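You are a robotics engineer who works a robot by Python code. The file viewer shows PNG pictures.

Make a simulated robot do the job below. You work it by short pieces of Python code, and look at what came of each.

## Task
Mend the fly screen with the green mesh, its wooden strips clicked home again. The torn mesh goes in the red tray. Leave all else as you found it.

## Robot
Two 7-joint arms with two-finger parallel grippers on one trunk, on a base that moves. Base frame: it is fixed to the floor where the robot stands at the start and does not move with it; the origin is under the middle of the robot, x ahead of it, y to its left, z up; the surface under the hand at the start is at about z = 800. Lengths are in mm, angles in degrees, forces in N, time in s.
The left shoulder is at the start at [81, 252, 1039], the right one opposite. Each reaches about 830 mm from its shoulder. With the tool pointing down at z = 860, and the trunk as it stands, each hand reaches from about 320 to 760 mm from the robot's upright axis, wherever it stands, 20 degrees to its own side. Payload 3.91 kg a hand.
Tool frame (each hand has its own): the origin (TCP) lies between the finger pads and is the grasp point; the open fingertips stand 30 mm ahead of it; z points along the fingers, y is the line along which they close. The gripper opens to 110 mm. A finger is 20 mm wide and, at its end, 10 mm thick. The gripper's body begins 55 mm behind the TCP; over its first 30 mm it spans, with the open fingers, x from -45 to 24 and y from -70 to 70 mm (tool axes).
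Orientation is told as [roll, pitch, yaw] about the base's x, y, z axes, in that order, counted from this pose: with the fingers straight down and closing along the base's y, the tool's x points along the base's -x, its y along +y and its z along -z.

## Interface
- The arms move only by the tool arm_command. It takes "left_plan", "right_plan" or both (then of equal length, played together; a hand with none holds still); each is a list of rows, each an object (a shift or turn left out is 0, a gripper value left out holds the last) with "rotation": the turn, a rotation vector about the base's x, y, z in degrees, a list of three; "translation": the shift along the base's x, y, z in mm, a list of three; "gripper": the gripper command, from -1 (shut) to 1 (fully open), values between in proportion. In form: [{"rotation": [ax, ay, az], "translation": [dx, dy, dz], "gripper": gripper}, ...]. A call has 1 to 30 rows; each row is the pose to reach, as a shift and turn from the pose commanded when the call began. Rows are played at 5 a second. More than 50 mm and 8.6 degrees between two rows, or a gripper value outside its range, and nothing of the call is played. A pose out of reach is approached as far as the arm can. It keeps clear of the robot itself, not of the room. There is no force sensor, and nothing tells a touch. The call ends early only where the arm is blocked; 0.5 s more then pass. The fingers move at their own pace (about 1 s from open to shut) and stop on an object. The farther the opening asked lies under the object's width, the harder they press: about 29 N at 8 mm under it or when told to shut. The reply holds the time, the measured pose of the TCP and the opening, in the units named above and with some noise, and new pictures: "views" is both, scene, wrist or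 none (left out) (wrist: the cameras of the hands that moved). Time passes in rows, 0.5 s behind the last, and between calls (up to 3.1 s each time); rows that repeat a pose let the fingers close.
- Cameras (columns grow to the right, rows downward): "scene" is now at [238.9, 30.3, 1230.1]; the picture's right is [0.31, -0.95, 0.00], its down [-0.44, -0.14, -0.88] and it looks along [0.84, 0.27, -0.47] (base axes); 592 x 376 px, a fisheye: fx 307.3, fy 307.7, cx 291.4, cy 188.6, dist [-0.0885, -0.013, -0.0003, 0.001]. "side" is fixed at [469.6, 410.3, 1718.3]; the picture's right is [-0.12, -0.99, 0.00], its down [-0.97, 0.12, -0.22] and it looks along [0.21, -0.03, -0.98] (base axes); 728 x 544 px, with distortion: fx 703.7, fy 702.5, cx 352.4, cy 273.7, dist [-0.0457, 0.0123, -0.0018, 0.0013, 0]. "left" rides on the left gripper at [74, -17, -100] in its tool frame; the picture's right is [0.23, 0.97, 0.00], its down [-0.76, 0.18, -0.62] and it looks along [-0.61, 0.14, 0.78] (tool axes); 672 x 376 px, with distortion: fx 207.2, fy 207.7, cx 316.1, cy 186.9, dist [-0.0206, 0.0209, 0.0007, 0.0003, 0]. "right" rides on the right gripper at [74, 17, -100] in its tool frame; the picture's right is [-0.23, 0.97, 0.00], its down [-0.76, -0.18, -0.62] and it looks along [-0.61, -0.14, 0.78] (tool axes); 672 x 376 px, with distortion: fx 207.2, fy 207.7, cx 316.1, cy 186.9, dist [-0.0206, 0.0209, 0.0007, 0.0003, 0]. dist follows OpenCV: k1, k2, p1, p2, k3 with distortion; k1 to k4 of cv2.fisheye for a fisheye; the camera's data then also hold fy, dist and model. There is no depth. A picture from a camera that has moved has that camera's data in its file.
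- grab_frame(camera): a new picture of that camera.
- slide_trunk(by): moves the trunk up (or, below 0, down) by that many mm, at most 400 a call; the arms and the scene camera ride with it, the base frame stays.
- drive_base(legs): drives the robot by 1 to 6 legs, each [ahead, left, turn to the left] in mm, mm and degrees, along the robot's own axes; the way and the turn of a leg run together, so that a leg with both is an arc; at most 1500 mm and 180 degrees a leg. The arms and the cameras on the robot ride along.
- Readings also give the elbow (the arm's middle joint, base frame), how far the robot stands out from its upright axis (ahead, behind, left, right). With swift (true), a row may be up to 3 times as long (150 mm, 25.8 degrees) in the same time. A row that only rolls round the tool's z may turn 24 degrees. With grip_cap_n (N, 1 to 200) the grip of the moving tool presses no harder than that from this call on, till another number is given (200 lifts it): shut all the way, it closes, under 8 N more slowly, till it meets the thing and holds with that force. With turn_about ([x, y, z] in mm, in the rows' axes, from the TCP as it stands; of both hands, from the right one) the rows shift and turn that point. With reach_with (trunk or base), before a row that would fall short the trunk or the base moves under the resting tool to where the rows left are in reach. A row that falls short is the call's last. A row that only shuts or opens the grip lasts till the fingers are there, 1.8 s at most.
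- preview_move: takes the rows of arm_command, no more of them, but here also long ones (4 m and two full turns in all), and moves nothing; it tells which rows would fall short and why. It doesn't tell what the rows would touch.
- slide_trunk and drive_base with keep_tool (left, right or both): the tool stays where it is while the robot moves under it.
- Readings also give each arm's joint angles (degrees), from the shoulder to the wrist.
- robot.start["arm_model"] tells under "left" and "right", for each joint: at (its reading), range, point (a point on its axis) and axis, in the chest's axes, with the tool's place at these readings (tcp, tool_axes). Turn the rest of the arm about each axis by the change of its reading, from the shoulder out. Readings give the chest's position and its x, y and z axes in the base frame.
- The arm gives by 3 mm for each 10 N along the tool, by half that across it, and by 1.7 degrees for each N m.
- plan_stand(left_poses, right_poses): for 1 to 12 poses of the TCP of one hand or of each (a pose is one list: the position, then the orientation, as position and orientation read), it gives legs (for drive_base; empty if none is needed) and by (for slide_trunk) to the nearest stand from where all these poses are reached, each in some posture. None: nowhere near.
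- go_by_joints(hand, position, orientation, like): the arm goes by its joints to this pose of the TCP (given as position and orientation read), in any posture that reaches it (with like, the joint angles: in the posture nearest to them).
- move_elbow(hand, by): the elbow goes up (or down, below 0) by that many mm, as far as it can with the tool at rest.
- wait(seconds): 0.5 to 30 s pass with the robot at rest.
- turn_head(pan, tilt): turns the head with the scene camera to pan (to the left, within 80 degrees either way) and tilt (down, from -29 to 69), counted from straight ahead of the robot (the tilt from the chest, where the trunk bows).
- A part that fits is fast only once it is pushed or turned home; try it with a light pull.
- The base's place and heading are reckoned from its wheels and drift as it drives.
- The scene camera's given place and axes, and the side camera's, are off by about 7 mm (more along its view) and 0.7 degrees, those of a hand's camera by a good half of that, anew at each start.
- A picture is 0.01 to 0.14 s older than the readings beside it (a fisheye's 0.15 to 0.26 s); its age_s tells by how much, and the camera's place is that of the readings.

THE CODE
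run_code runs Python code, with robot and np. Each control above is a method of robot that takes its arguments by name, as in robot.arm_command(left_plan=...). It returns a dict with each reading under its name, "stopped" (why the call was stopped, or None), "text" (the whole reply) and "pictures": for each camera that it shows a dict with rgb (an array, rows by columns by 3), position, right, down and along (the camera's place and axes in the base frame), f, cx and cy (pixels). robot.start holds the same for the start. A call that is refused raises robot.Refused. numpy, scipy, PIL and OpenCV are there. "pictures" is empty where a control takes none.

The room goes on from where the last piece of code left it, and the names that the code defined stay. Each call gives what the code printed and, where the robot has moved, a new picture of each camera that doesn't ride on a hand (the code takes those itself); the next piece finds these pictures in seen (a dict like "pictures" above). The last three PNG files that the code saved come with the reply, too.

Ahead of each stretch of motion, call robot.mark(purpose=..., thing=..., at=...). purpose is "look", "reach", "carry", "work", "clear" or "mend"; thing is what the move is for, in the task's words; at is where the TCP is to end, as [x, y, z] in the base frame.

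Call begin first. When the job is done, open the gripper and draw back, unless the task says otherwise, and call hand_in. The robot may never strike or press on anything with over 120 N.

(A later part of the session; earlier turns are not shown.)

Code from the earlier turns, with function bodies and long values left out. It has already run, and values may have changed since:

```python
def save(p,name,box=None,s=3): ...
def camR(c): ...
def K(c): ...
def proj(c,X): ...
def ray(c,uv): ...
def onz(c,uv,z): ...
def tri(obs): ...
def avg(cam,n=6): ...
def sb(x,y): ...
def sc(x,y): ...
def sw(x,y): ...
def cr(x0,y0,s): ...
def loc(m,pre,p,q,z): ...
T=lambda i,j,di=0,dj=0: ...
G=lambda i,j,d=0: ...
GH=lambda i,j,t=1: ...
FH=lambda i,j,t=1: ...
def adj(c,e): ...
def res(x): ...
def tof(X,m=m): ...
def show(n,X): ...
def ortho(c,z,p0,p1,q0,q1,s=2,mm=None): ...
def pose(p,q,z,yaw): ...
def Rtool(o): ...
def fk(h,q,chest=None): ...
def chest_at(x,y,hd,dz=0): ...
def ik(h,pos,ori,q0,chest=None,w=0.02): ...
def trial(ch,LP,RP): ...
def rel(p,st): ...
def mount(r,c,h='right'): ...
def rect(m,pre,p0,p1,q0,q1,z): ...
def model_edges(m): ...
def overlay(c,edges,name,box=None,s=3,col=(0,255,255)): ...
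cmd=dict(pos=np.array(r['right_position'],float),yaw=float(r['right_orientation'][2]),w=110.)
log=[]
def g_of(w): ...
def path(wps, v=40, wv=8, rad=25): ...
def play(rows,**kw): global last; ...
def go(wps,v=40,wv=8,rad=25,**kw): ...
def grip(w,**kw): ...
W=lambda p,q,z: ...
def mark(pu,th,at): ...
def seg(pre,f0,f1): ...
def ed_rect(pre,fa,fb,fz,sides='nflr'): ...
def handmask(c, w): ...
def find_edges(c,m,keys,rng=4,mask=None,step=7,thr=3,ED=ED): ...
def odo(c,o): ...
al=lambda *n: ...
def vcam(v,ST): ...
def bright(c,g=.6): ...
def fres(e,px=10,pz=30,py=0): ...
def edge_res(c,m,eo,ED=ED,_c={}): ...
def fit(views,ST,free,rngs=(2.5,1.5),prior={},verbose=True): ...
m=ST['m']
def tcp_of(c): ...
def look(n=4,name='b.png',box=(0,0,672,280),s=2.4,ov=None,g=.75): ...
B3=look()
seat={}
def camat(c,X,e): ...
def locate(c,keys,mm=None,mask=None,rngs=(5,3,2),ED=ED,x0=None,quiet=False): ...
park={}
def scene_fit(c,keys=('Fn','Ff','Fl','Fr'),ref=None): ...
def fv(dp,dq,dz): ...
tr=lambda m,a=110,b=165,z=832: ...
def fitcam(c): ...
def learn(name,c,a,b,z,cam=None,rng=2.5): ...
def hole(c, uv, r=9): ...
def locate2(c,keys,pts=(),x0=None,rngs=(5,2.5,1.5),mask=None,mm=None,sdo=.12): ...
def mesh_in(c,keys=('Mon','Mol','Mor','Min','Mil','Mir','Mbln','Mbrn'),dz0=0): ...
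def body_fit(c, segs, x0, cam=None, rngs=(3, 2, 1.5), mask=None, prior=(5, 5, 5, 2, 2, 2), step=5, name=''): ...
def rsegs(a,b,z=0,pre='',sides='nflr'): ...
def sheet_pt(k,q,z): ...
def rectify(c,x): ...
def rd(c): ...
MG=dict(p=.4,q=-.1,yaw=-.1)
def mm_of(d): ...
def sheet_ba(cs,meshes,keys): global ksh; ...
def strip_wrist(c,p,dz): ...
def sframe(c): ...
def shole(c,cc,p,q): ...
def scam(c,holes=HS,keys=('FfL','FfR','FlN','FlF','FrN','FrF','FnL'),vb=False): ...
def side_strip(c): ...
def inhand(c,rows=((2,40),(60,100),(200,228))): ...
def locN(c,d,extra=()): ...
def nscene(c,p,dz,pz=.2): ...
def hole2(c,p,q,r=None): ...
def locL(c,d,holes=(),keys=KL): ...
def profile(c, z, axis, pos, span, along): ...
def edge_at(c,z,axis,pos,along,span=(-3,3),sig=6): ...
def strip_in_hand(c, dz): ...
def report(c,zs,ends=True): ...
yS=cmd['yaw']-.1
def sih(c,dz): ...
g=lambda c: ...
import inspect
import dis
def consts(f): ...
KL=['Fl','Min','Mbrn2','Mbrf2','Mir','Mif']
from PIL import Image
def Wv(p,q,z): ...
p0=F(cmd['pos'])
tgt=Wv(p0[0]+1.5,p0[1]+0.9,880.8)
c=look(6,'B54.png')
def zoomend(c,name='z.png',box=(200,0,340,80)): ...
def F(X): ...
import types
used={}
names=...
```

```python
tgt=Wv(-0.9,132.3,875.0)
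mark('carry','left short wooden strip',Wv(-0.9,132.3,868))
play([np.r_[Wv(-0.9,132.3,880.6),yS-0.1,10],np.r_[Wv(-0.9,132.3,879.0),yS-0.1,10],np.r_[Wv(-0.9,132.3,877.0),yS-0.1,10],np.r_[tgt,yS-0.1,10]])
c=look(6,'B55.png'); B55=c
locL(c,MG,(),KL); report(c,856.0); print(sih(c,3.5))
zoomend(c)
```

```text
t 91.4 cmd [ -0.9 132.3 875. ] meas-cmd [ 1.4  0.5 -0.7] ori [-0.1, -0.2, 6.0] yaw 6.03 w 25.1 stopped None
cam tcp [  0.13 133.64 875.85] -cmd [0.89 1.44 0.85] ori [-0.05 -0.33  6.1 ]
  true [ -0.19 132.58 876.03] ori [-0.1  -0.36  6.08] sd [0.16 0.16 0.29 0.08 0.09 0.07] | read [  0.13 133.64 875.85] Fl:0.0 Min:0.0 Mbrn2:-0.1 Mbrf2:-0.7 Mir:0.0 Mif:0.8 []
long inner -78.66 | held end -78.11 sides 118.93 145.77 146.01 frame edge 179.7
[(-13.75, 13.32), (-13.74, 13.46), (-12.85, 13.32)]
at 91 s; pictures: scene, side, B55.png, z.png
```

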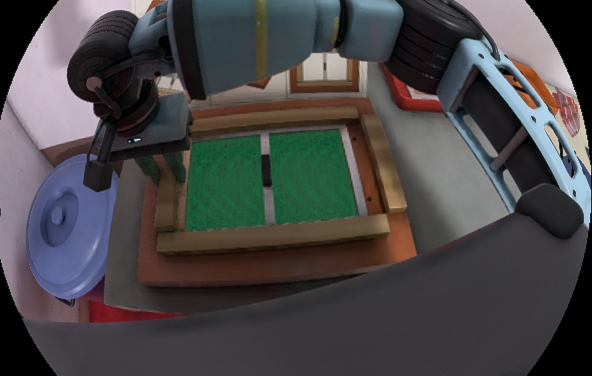

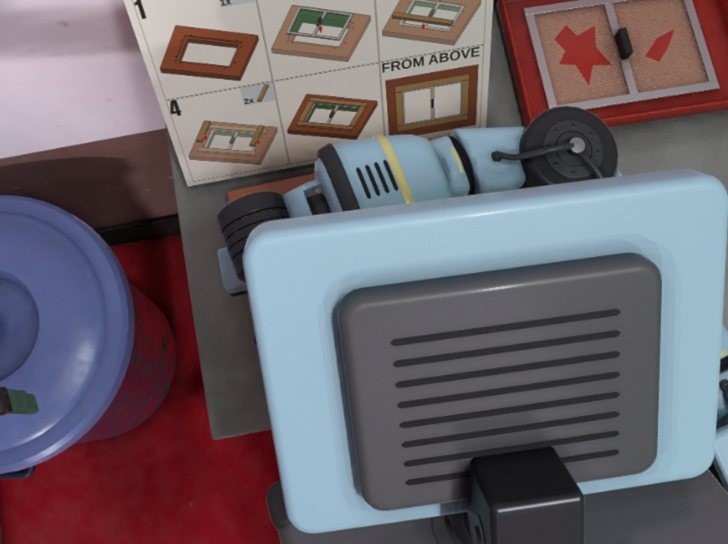

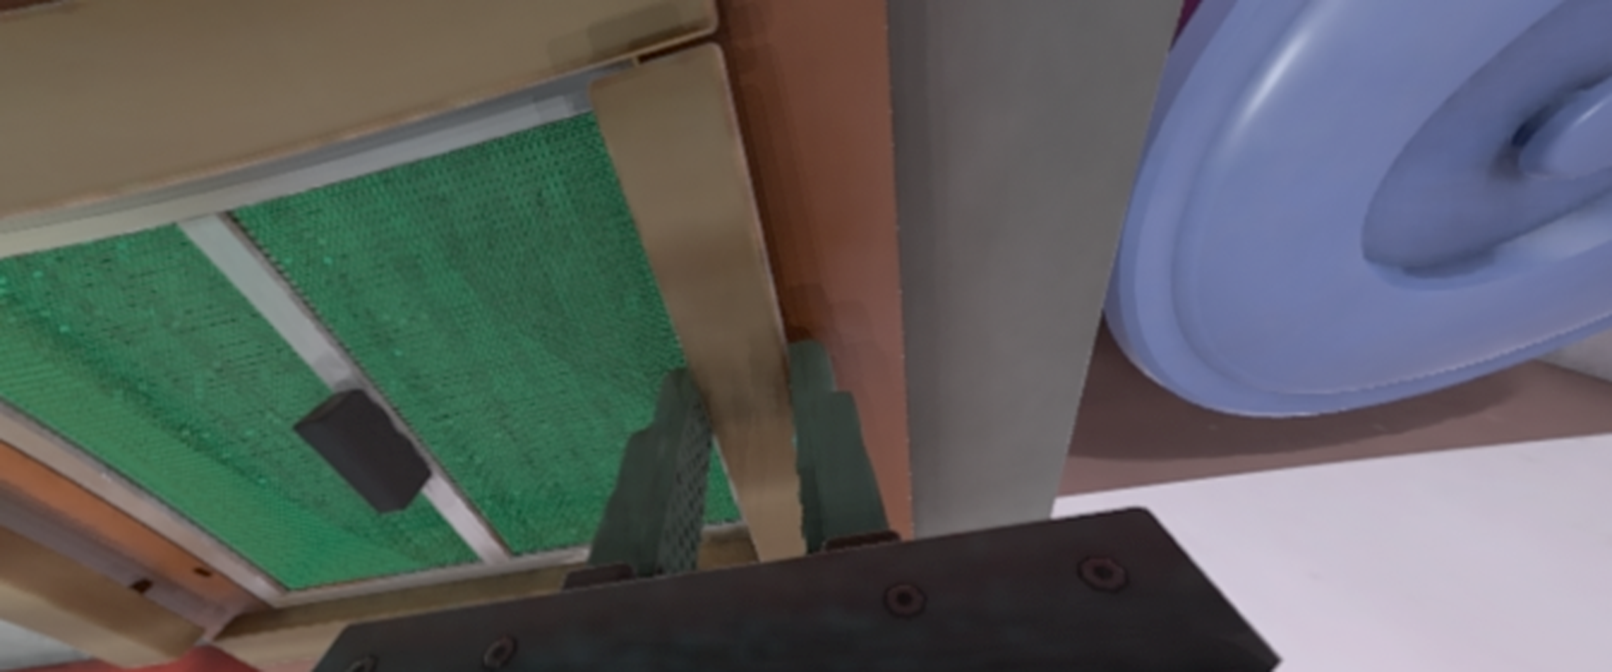

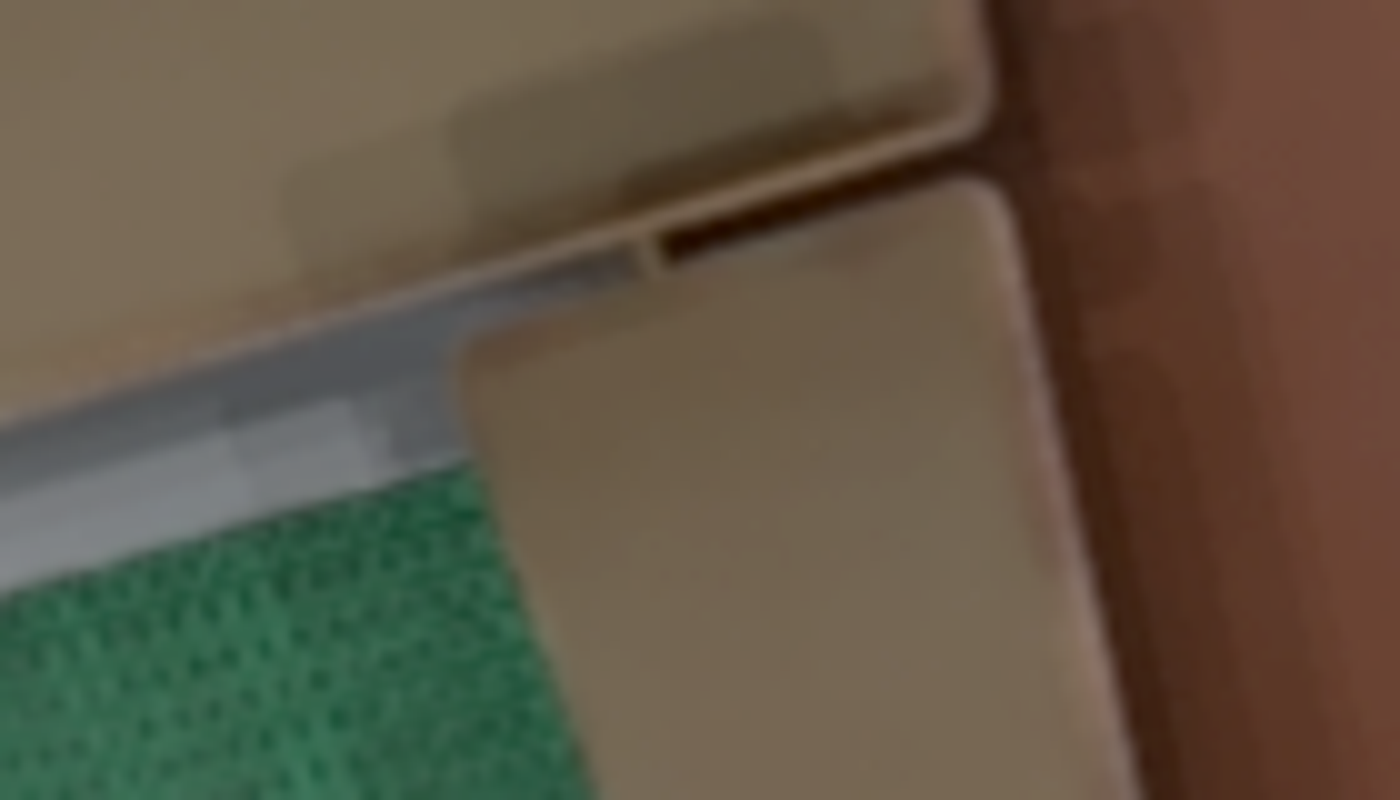

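```python
for n in ['B48','B49','B50','B51','B52','B54','B55']:
    c_=globals().get(n)
    if c_ is None: print(n,'none'); continue
    print(n, sih(c_,3.5), inhand(c_))
def crop(c,box,name,s=10,g=0.7):
    im=c['rgb']
    a_=np.clip((im[box[1]:box[3],box[0]:box[2]].astype(float)/255)**g*255,0,255).astype(np.uint8)
    Image.fromarray(a_).resize((int((box[2]-box[0])*s),int((box[3]-box[1])*s)),Image.BICUBIC).save(name)
crop(B55,(260,130,380,250),'z.png',9,0.55)
S55=avg('scene',8)
crop(S55,(120,110,240,270),'s.png',7,0.6)
```

```text
B48 [(-13.09, 13.51), (-13.19, 13.6), (-13.49, 13.51)] [[1.2, 2.5], [1.2, 2.4], [0.45, 2.7]]
B49 [(-13.06, 13.47), (-13.17, 13.55), (-13.49, 13.47)] [[0.7, 2.6], [1.2, 2.4], [0.45, 0.85]]
B50 [(-13.2, 13.47), (-13.36, 13.55), (-13.44, 13.47)] [[1.3, 2.7], [0.9, 2.4], [0.5, 1.0]]
B51 [(-13.94, 13.31), (-13.83, 13.46), (-12.83, 13.31)] [[1.1, 2.2], [0.05, 2.1], [0.8, 0.55]]
B52 [(-13.81, 13.32), (-13.76, 13.46), (-12.81, 13.32)] [[0.9, 2.3], [0.1, 2.1], [1.0, 0.65]]
B54 [(-13.8, 13.32), (-13.71, 13.45), (-12.8, 13.32)] [[0.7, 2.2], [0.1, 2.1], [0.85, 0.5]]
B55 [(-13.75, 13.32), (-13.74, 13.46), (-12.85, 13.32)] [[0.7, 2.2], [0.3, 2.1], [0.1, 0.35]]
at 91 s; pictures: z.png, s.png
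```

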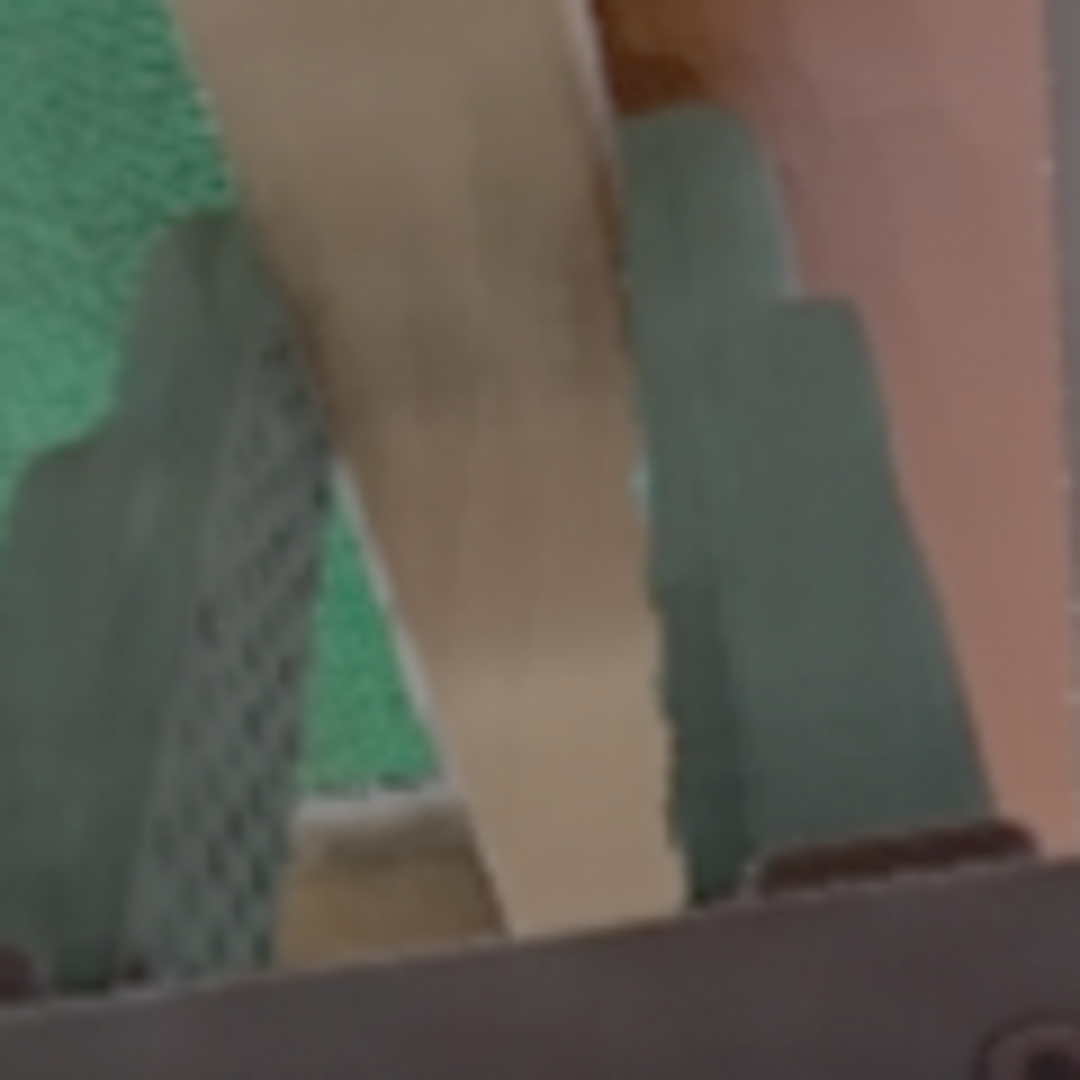

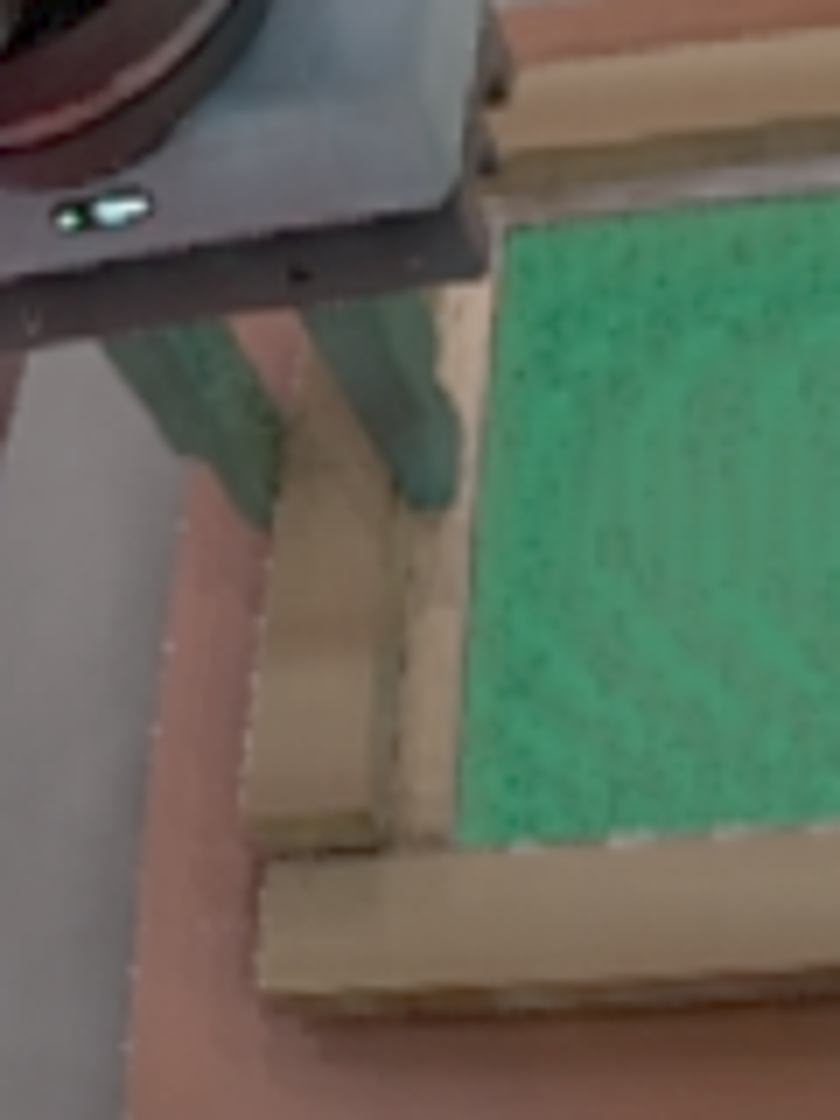

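```python
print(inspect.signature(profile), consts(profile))
def prof(c,z,axis,pos,span,along):
    s_,pr=profile(c,z,axis,pos,span,along)
    return s_,pr
for n in ['B3','B55']:
    c_=globals()[n]
    print(n, c_.get('X'), c_.get('ori'), list(c_.keys()))
    o=profile(c_,845.6,'p',-78.5,(-4,4),(133,141))
    print(type(o), [np.shape(x) for x in o])
    print(np.c_[o[0],o[1].sum(1)][::3].round(1).T)
crop(B3,(200,0,340,80),'z3.png')
```

```text
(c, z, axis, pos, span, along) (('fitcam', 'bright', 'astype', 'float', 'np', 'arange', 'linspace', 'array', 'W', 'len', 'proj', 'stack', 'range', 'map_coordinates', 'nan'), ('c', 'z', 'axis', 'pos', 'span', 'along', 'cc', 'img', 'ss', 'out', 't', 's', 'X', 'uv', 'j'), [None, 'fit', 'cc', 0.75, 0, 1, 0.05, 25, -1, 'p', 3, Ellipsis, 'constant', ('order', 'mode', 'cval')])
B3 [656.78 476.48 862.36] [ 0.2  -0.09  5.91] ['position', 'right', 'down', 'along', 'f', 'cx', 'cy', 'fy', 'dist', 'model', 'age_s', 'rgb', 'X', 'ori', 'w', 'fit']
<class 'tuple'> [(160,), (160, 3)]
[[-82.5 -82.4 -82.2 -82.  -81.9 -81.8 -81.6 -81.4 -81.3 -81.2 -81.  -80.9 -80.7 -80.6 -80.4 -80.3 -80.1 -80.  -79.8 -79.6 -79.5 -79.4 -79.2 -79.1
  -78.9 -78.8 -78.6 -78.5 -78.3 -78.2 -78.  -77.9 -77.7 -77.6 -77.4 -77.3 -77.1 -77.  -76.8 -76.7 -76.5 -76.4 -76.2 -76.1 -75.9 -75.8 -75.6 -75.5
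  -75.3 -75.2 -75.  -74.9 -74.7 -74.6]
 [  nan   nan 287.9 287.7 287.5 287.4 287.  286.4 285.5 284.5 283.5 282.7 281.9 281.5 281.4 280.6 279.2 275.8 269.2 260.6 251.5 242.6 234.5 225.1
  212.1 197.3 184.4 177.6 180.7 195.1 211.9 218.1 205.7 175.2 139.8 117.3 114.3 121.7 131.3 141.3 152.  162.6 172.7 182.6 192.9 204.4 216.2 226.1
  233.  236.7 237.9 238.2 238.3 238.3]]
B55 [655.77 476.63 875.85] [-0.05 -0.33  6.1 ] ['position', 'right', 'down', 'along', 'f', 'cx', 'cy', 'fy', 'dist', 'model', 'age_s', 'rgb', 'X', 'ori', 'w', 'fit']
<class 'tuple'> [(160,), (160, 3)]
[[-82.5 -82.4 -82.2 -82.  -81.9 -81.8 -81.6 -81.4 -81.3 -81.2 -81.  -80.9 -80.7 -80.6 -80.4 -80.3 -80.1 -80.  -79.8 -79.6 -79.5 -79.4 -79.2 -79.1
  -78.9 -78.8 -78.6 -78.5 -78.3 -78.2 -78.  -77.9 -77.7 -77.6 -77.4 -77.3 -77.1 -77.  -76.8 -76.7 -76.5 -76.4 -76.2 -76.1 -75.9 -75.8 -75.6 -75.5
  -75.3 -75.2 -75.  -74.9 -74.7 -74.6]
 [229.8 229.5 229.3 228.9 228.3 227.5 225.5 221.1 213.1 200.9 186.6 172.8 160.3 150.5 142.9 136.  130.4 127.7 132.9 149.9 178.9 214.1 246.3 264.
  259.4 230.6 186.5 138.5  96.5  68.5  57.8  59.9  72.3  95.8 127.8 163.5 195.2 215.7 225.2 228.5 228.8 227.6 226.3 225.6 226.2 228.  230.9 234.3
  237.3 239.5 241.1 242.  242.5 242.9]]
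at 91 s; pictures: z3.png
```

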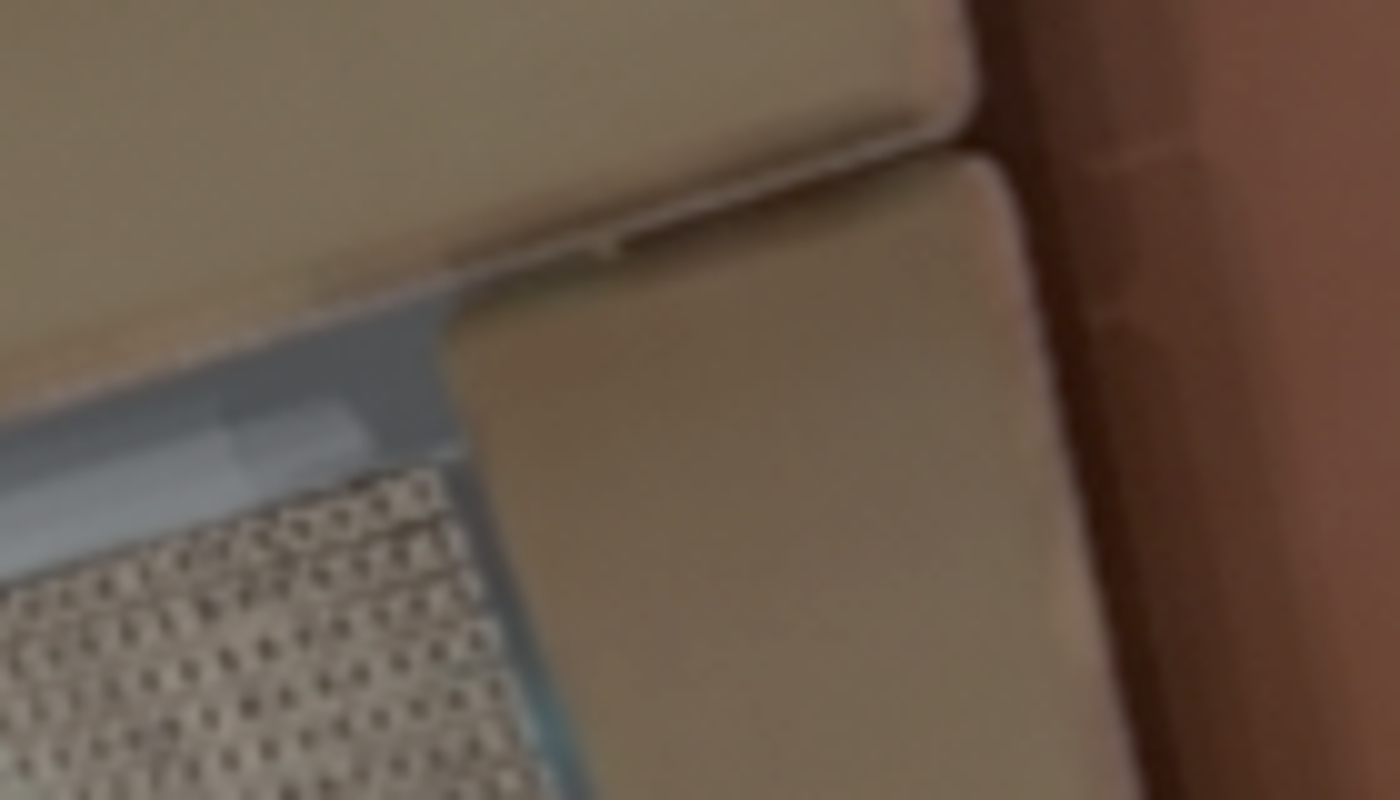

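```python
play([np.r_[Wv(-1.4,132.2,874.6),yS-0.1,10],np.r_[Wv(-1.5,132.1,873.0),yS-0.1,10],np.r_[Wv(-1.5,132.1,871.0),yS-0.1,10]])
c=look(6,'B56.png'); B56=c
locL(c,MG,(),KL); report(c,852.0); print(sih(c,3.5))
zoomend(c)
```

```text
t 92.2 cmd [ -1.5 132.1 871. ] meas-cmd [ 2.   1.  -1.7] ori [-0.1, 0.0, 6.1] yaw 6.03 w 25.1 stopped None
cam tcp [  0.07 133.06 869.5 ] -cmd [ 1.47  1.11 -1.5 ] ori [-0.14 -0.04  6.04]
  true [ -0.35 132.42 869.66] ori [-0.16 -0.08  6.06] sd [0.15 0.15 0.27 0.08 0.09 0.07] | read [  0.07 133.06 869.5 ] Fl:0.0 Min:-0.0 Mbrn2:-0.0 Mbrf2:-0.5 Mir:-0.1 Mif:0.9 []
long inner -78.61 | held end -78.15 sides 118.4 145.71 145.95 frame edge 179.68
[(-14.4, 13.3), (-14.4, 13.46), (-12.84, 13.3)]
at 92 s; pictures: scene, side, B56.png, z.png
```

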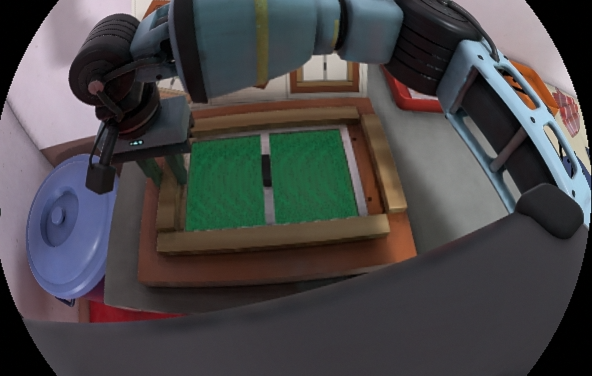

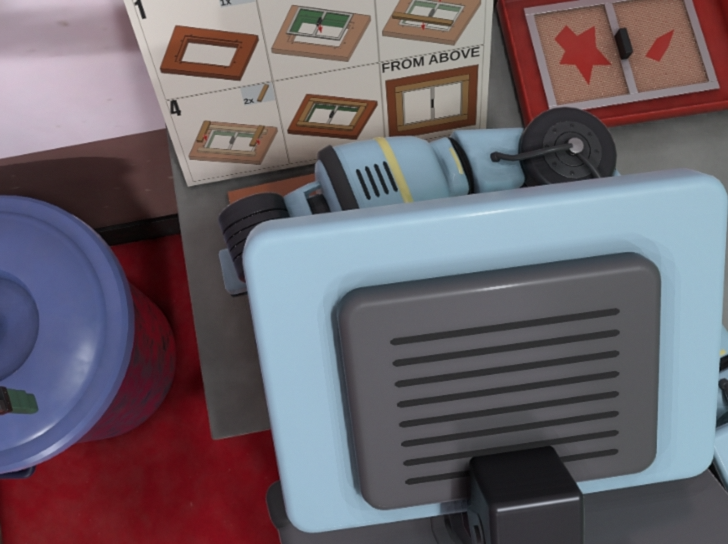

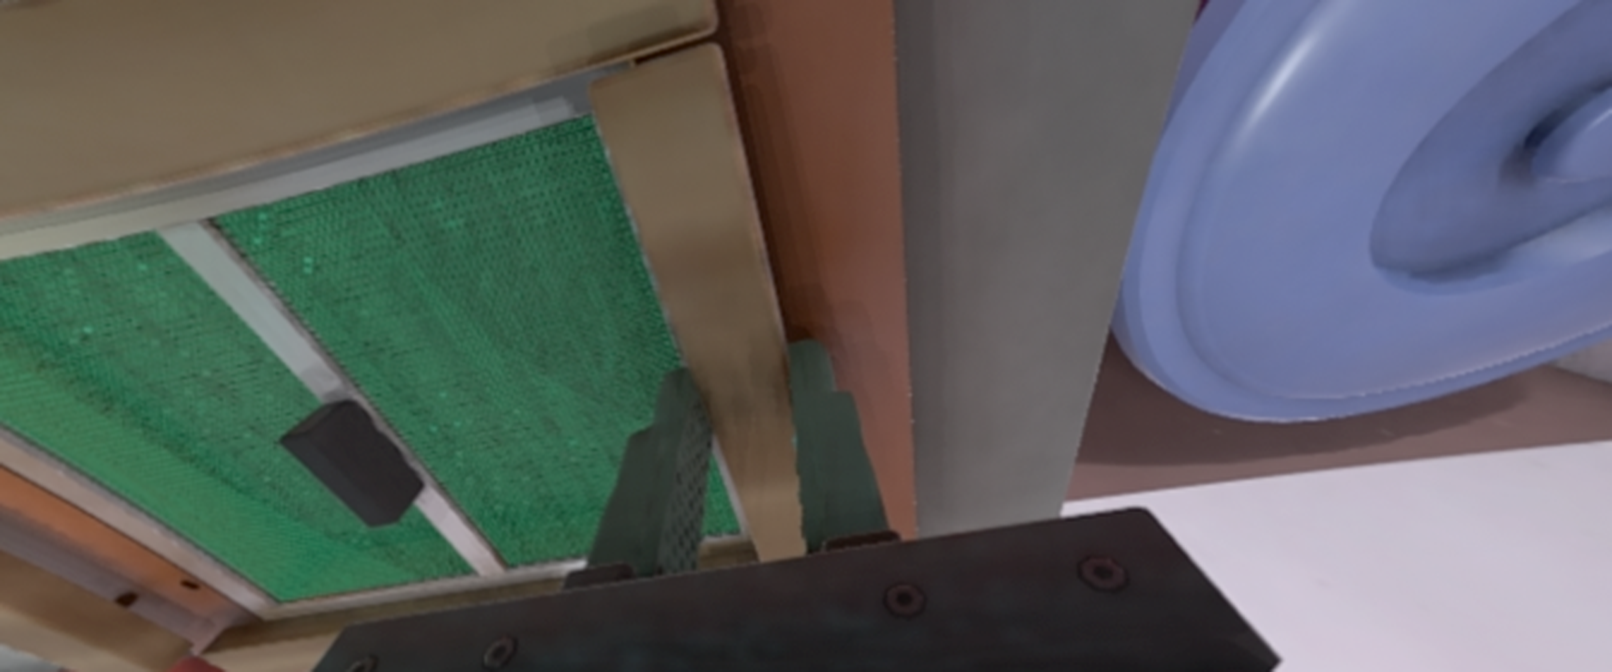

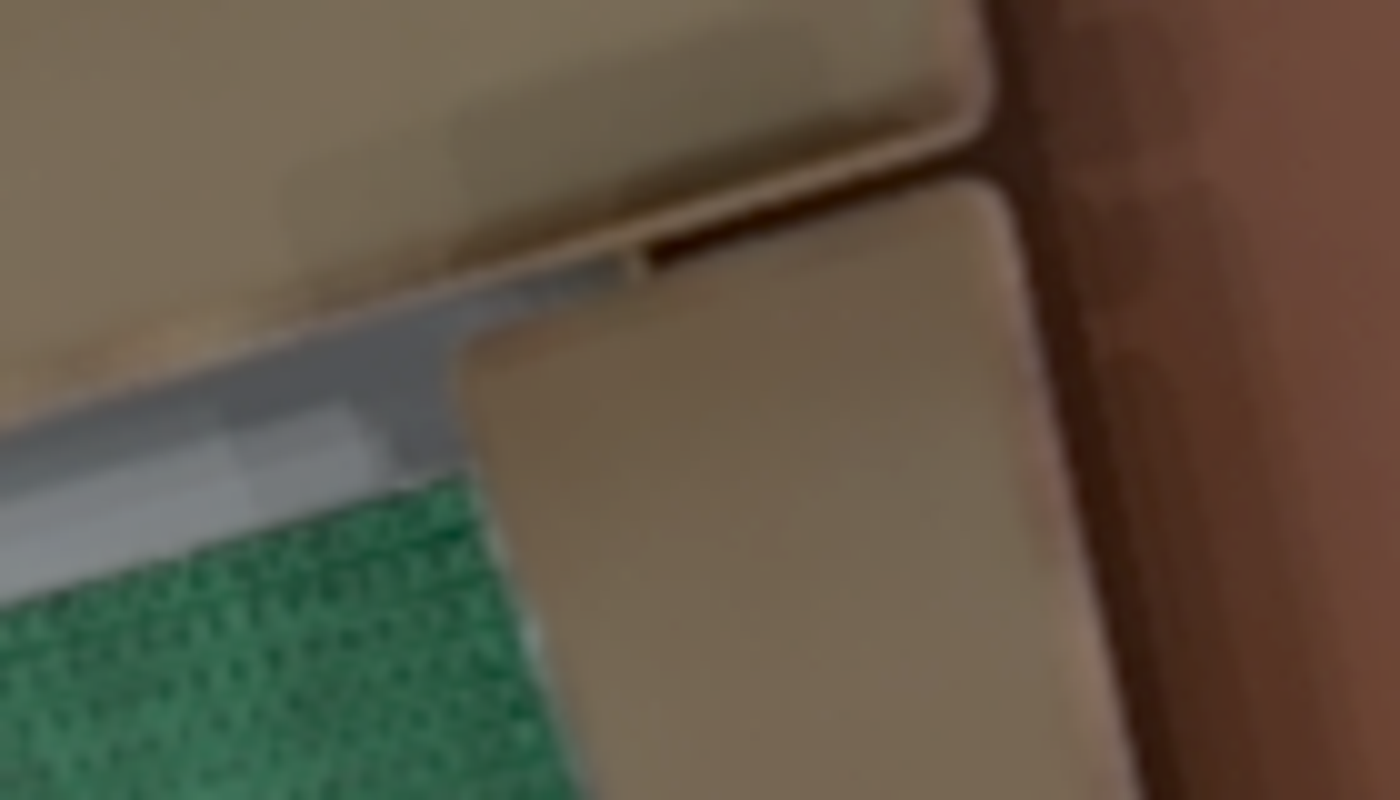

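```python
mark('work','left short wooden strip',Wv(-1.5,132.1,866.7))
play([np.r_[Wv(-1.5,132.1,z_),yS-0.1,10] for z_ in (868.0,865.0,862.0,859.5)])
c=look(6,'B57.png'); B57=c
locL(c,MG,(),KL); report(c,845.6); print(sih(c,3.5))
zoomend(c)
```

```text
t 93.2 cmd [ -1.5 132.1 859.5] meas-cmd [0.8 0.3 5.7] ori [-0.1, -0.6, 5.9] yaw 6.03 w 25.1 stopped None
cam tcp [ -0.32 131.76 866.25] -cmd [ 1.21 -0.22  6.75] ori [-0.13 -0.47  6.09]
  true [ -1.28 132.15 865.96] ori [-0.16 -0.51  6.07] sd [0.15 0.15 0.27 0.08 0.09 0.07] | read [ -0.32 131.76 866.25] Fl:0.0 Min:-0.0 Mbrn2:-0.1 Mbrf2:-0.4 Mir:0.0 Mif:0.9 []
long inner -78.71 | held end -78.65 sides 118.87 145.39 145.56 frame edge 179.72
[(-13.28, 13.43), (-13.32, 13.51), (-13.35, 13.43)]
at 93 s; pictures: scene, side, B57.png, z.png
```

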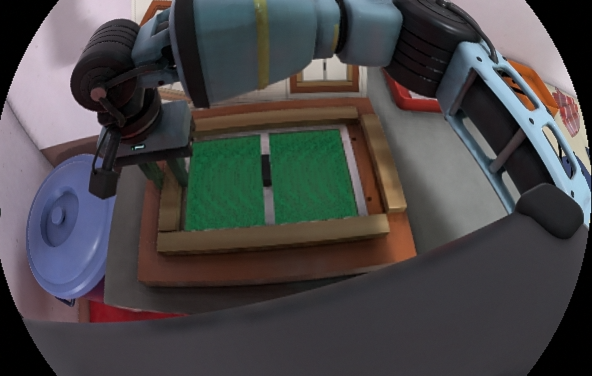

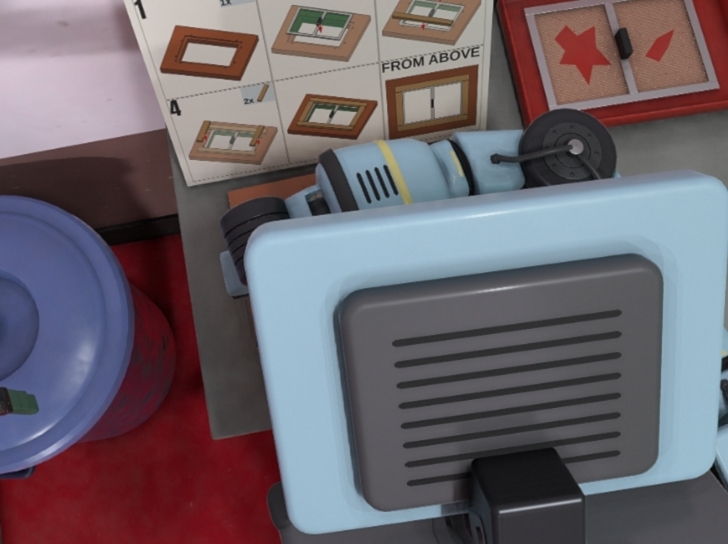

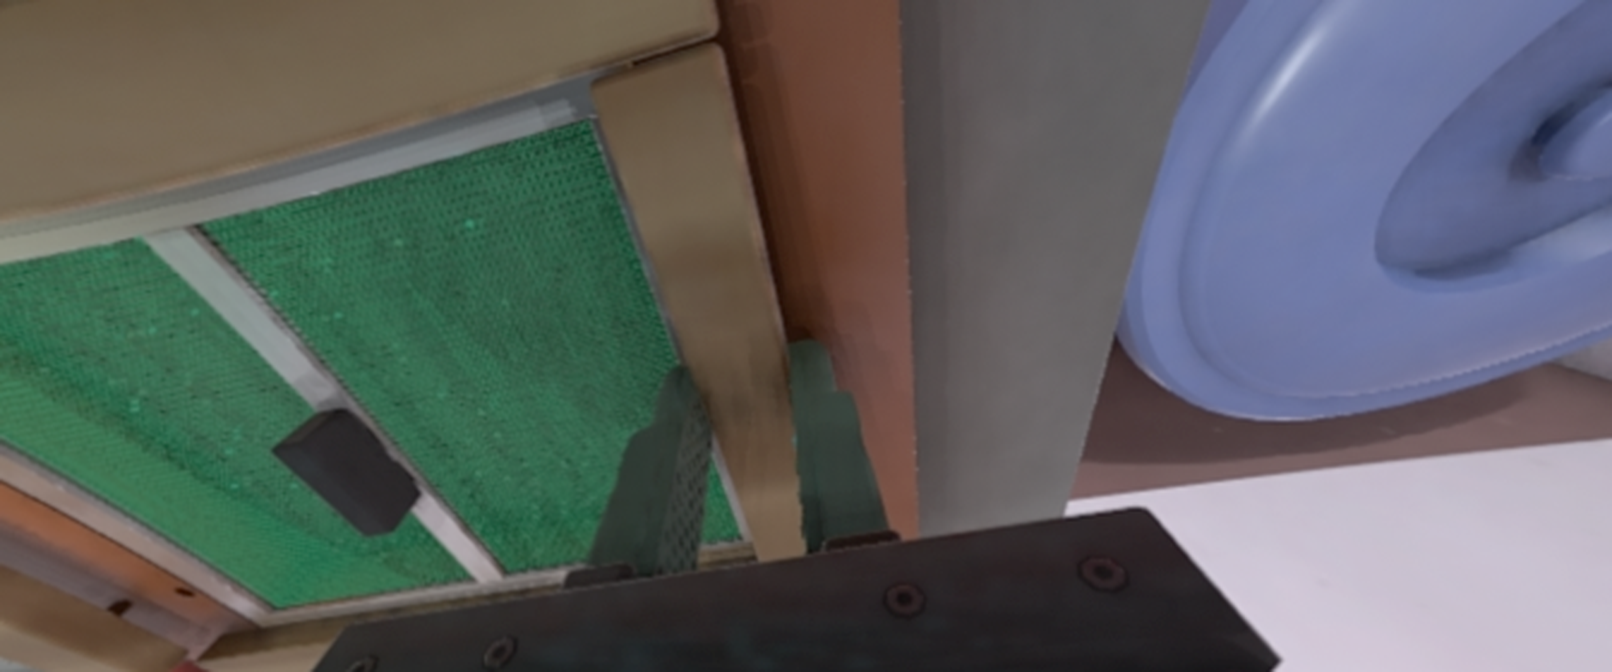

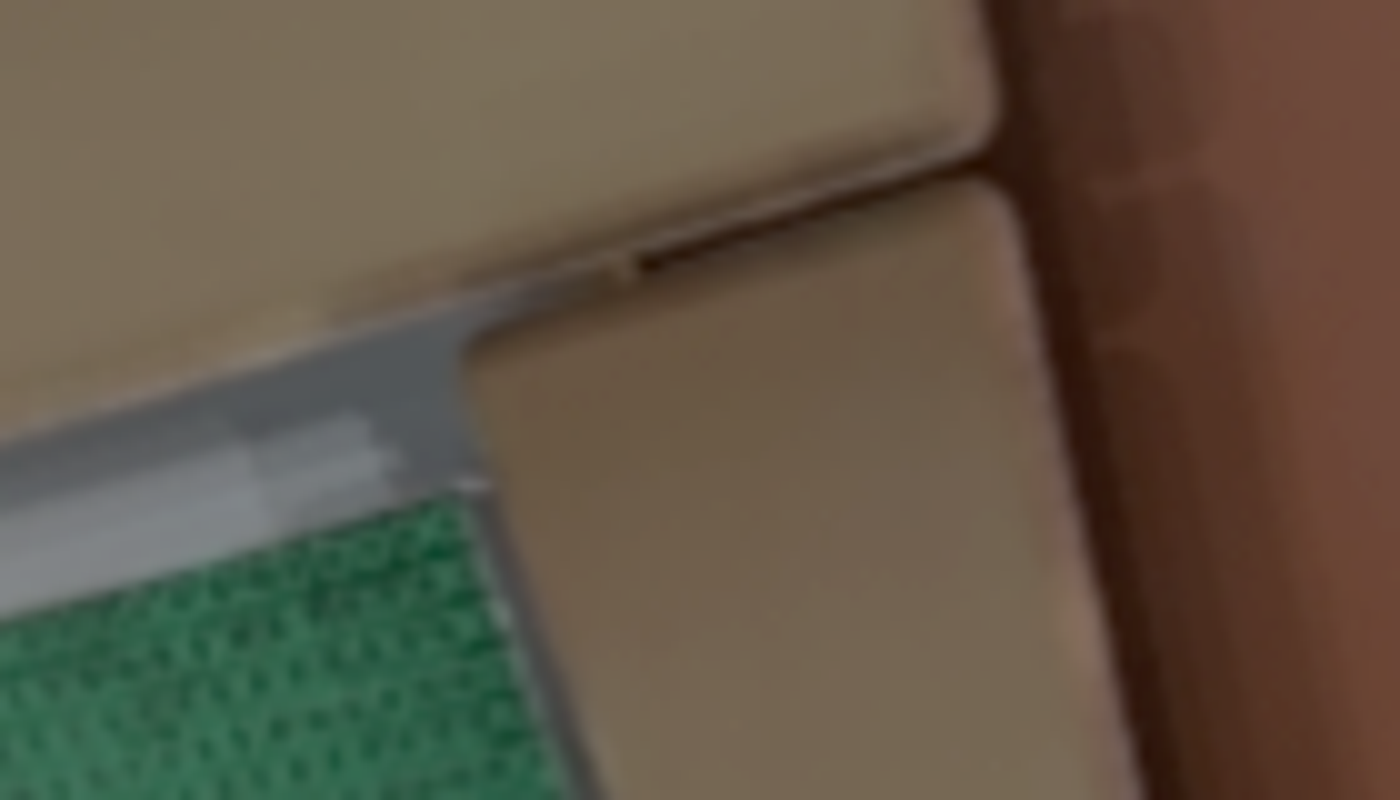

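```python
play([np.r_[Wv(-1.7,132.1,z_),yS-0.1,10] for z_ in (865.0,869.0)])
c=look(6,'B58.png'); B58=c
locL(c,MG,(),KL); report(c,845.6); print(sih(c,3.5))
print('ref'); report(B3,845.6)
zoomend(c)
```

```text
t 93.8 cmd [ -1.7 132.1 869. ] meas-cmd [ 1.1  0.4 -3.8] ori [-0.3, -0.4, 6.1] yaw 6.03 w 25.1 stopped None
cam tcp [ -0.53 133.01 865.27] -cmd [ 1.07  1.02 -3.73] ori [-0.18 -0.16  5.99]
  true [ -1.05 132.14 865.88] ori [-0.24 -0.21  6.02] sd [0.14 0.15 0.27 0.08 0.09 0.06] | read [ -0.53 133.01 865.27] Fl:0.0 Min:-0.0 Mbrn2:-0.1 Mbrf2:-0.3 Mir:0.1 Mif:0.9 []
long inner -78.61 | held end -78.5 sides 118.87 145.41 145.56 frame edge 179.72
[(-13.21, 13.44), (-13.35, 13.54), (-13.4, 13.44)]
ref
long inner -77.58 | held end -77.48 sides 117.81 145.73 145.75 frame edge 179.68
at 94 s; pictures: scene, side, B58.png, z.png
```

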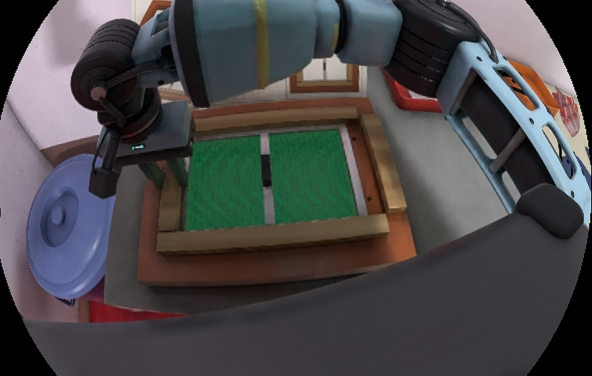

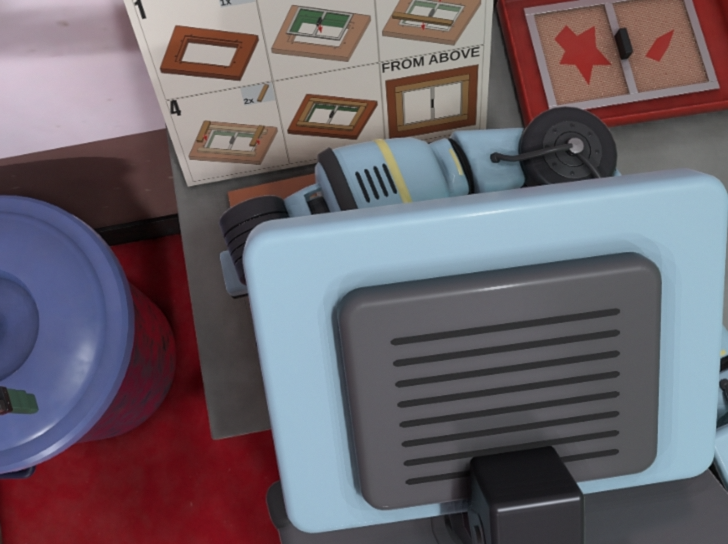

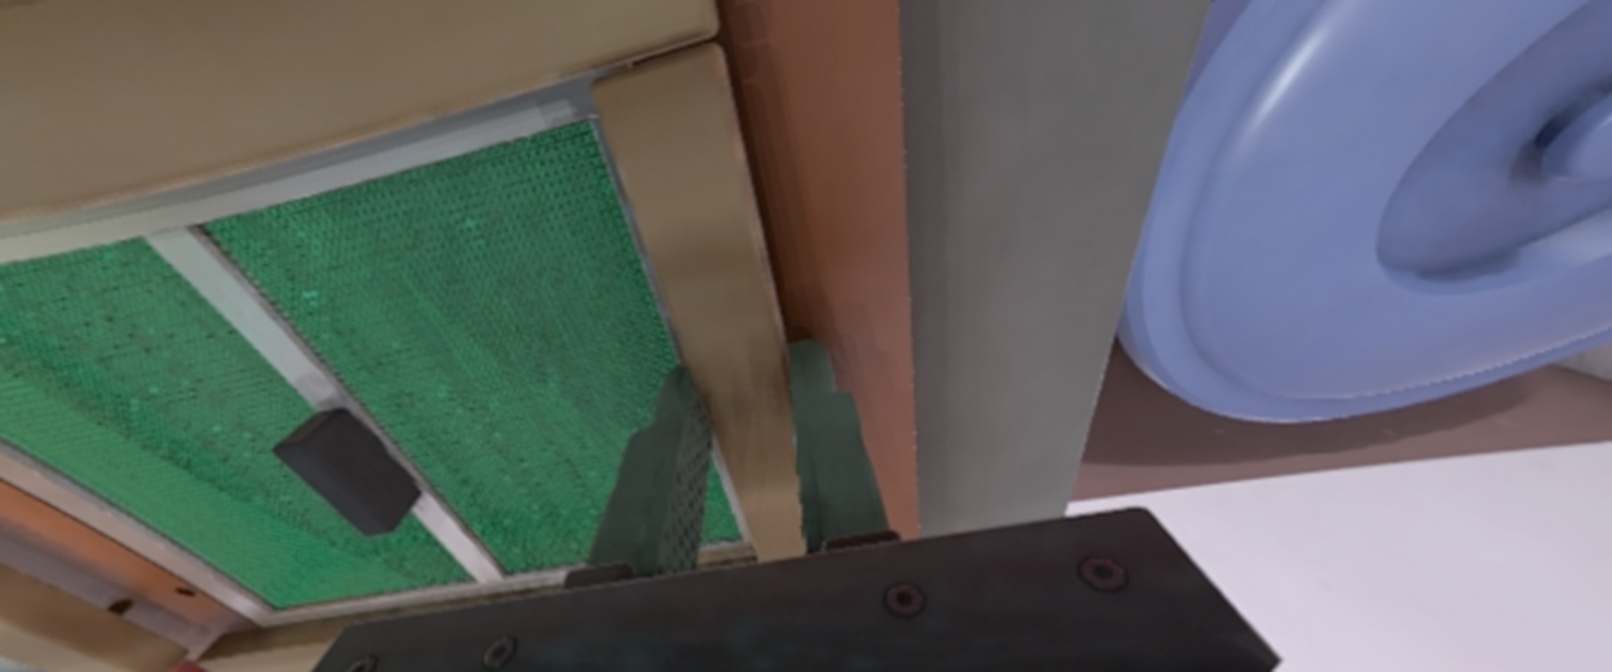

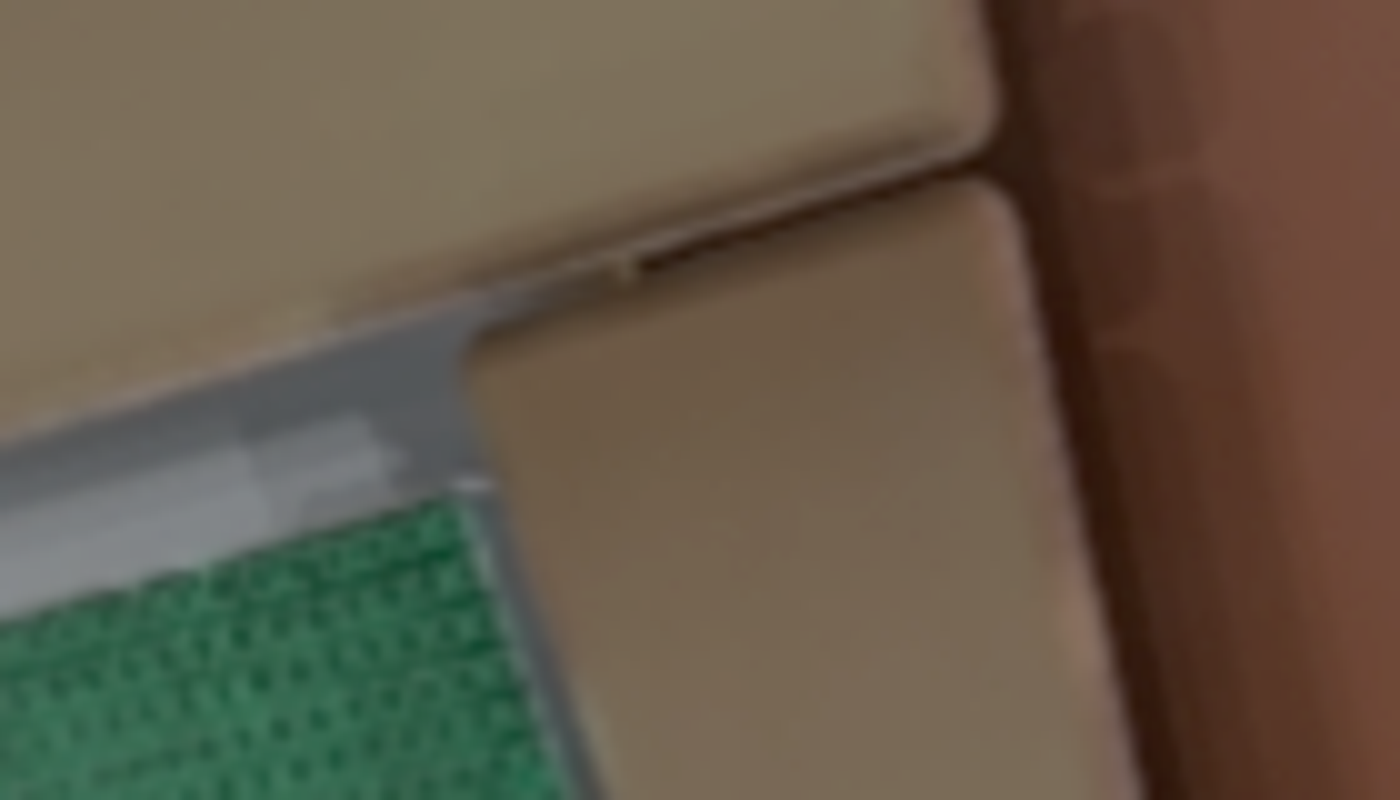

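```python
mark('clear','left short wooden strip',Wv(-1.7,132.1,869))
grip(44)
c=look(6,'B59.png'); B59=c
locL(c,MG,(),KL); report(c,845.6)
print({k:(v if not isinstance(v,dict) else list(v.keys())) for k,v in park['R'].items()})
print({k:(v if not isinstance(v,dict) else list(v.keys())) for k,v in seat['R'].items()})
print({k:(v if not isinstance(v,dict) else list(v.keys())) for k,v in park['L'].items()})
```

```text
t 94.4 cmd [ -1.7 132.1 869. ] meas-cmd [ 2.1  2.9 -2.1] ori [-0.2, 0.1, 6.0] yaw 6.03 w 43.9 stopped None
cam tcp [  1.69 134.66 868.45] -cmd [ 3.11  2.89 -0.55] ori [-0.23  0.17  6.01]
  true [  2.06 134.32 867.9 ] ori [-0.22  0.21  5.97] sd [0.16 0.16 0.27 0.08 0.09 0.08] | read [  1.69 134.66 868.45] Fl:-0.0 Min:0.0 Mbrn2:0.1 Mbrf2:-0.3 Mir:0.1 Mif:-0.4 []
long inner -77.07 | held end -75.97 sides 118.91 145.54 145.63 frame edge 179.64
{'pos': array([684.45, 184.9 , 872.3 ]), 'yaw': 5.834922713566202, 'pic': ['position', 'right', 'down', 'along', 'f', 'cx', 'cy', 'fy', 'dist', 'model', 'age_s', 'rgb', 'X', 'ori', 'w', 'fit'], 'open': ['position', 'right', 'down', 'along', 'f', 'cx', 'cy', 'fy', 'dist', 'model', 'age_s', 'rgb', 'X', 'ori', 'w']}
{'pos': array([681.53, 213.55, 862.8 ]), 'yaw': 5.834922713566202, 'pic': ['position', 'right', 'down', 'along', 'f', 'cx', 'cy', 'fy', 'dist', 'model', 'age_s', 'rgb', 'X', 'ori', 'w', 'fit']}
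{'pos': array([652.97, 502.84, 863.3 ]), 'yaw': 5.834922713566202, 'pic': ['position', 'right', 'down', 'along', 'f', 'cx', 'cy', 'fy', 'dist', 'model', 'age_s', 'rgb', 'X', 'ori', 'w', 'fit'], 'open': ['position', 'right', 'down', 'along', 'f', 'cx', 'cy', 'fy', 'dist', 'model', 'age_s', 'rgb', 'X', 'ori', 'w', 'fit']}
at 94 s; pictures: scene, side, B59.png
```

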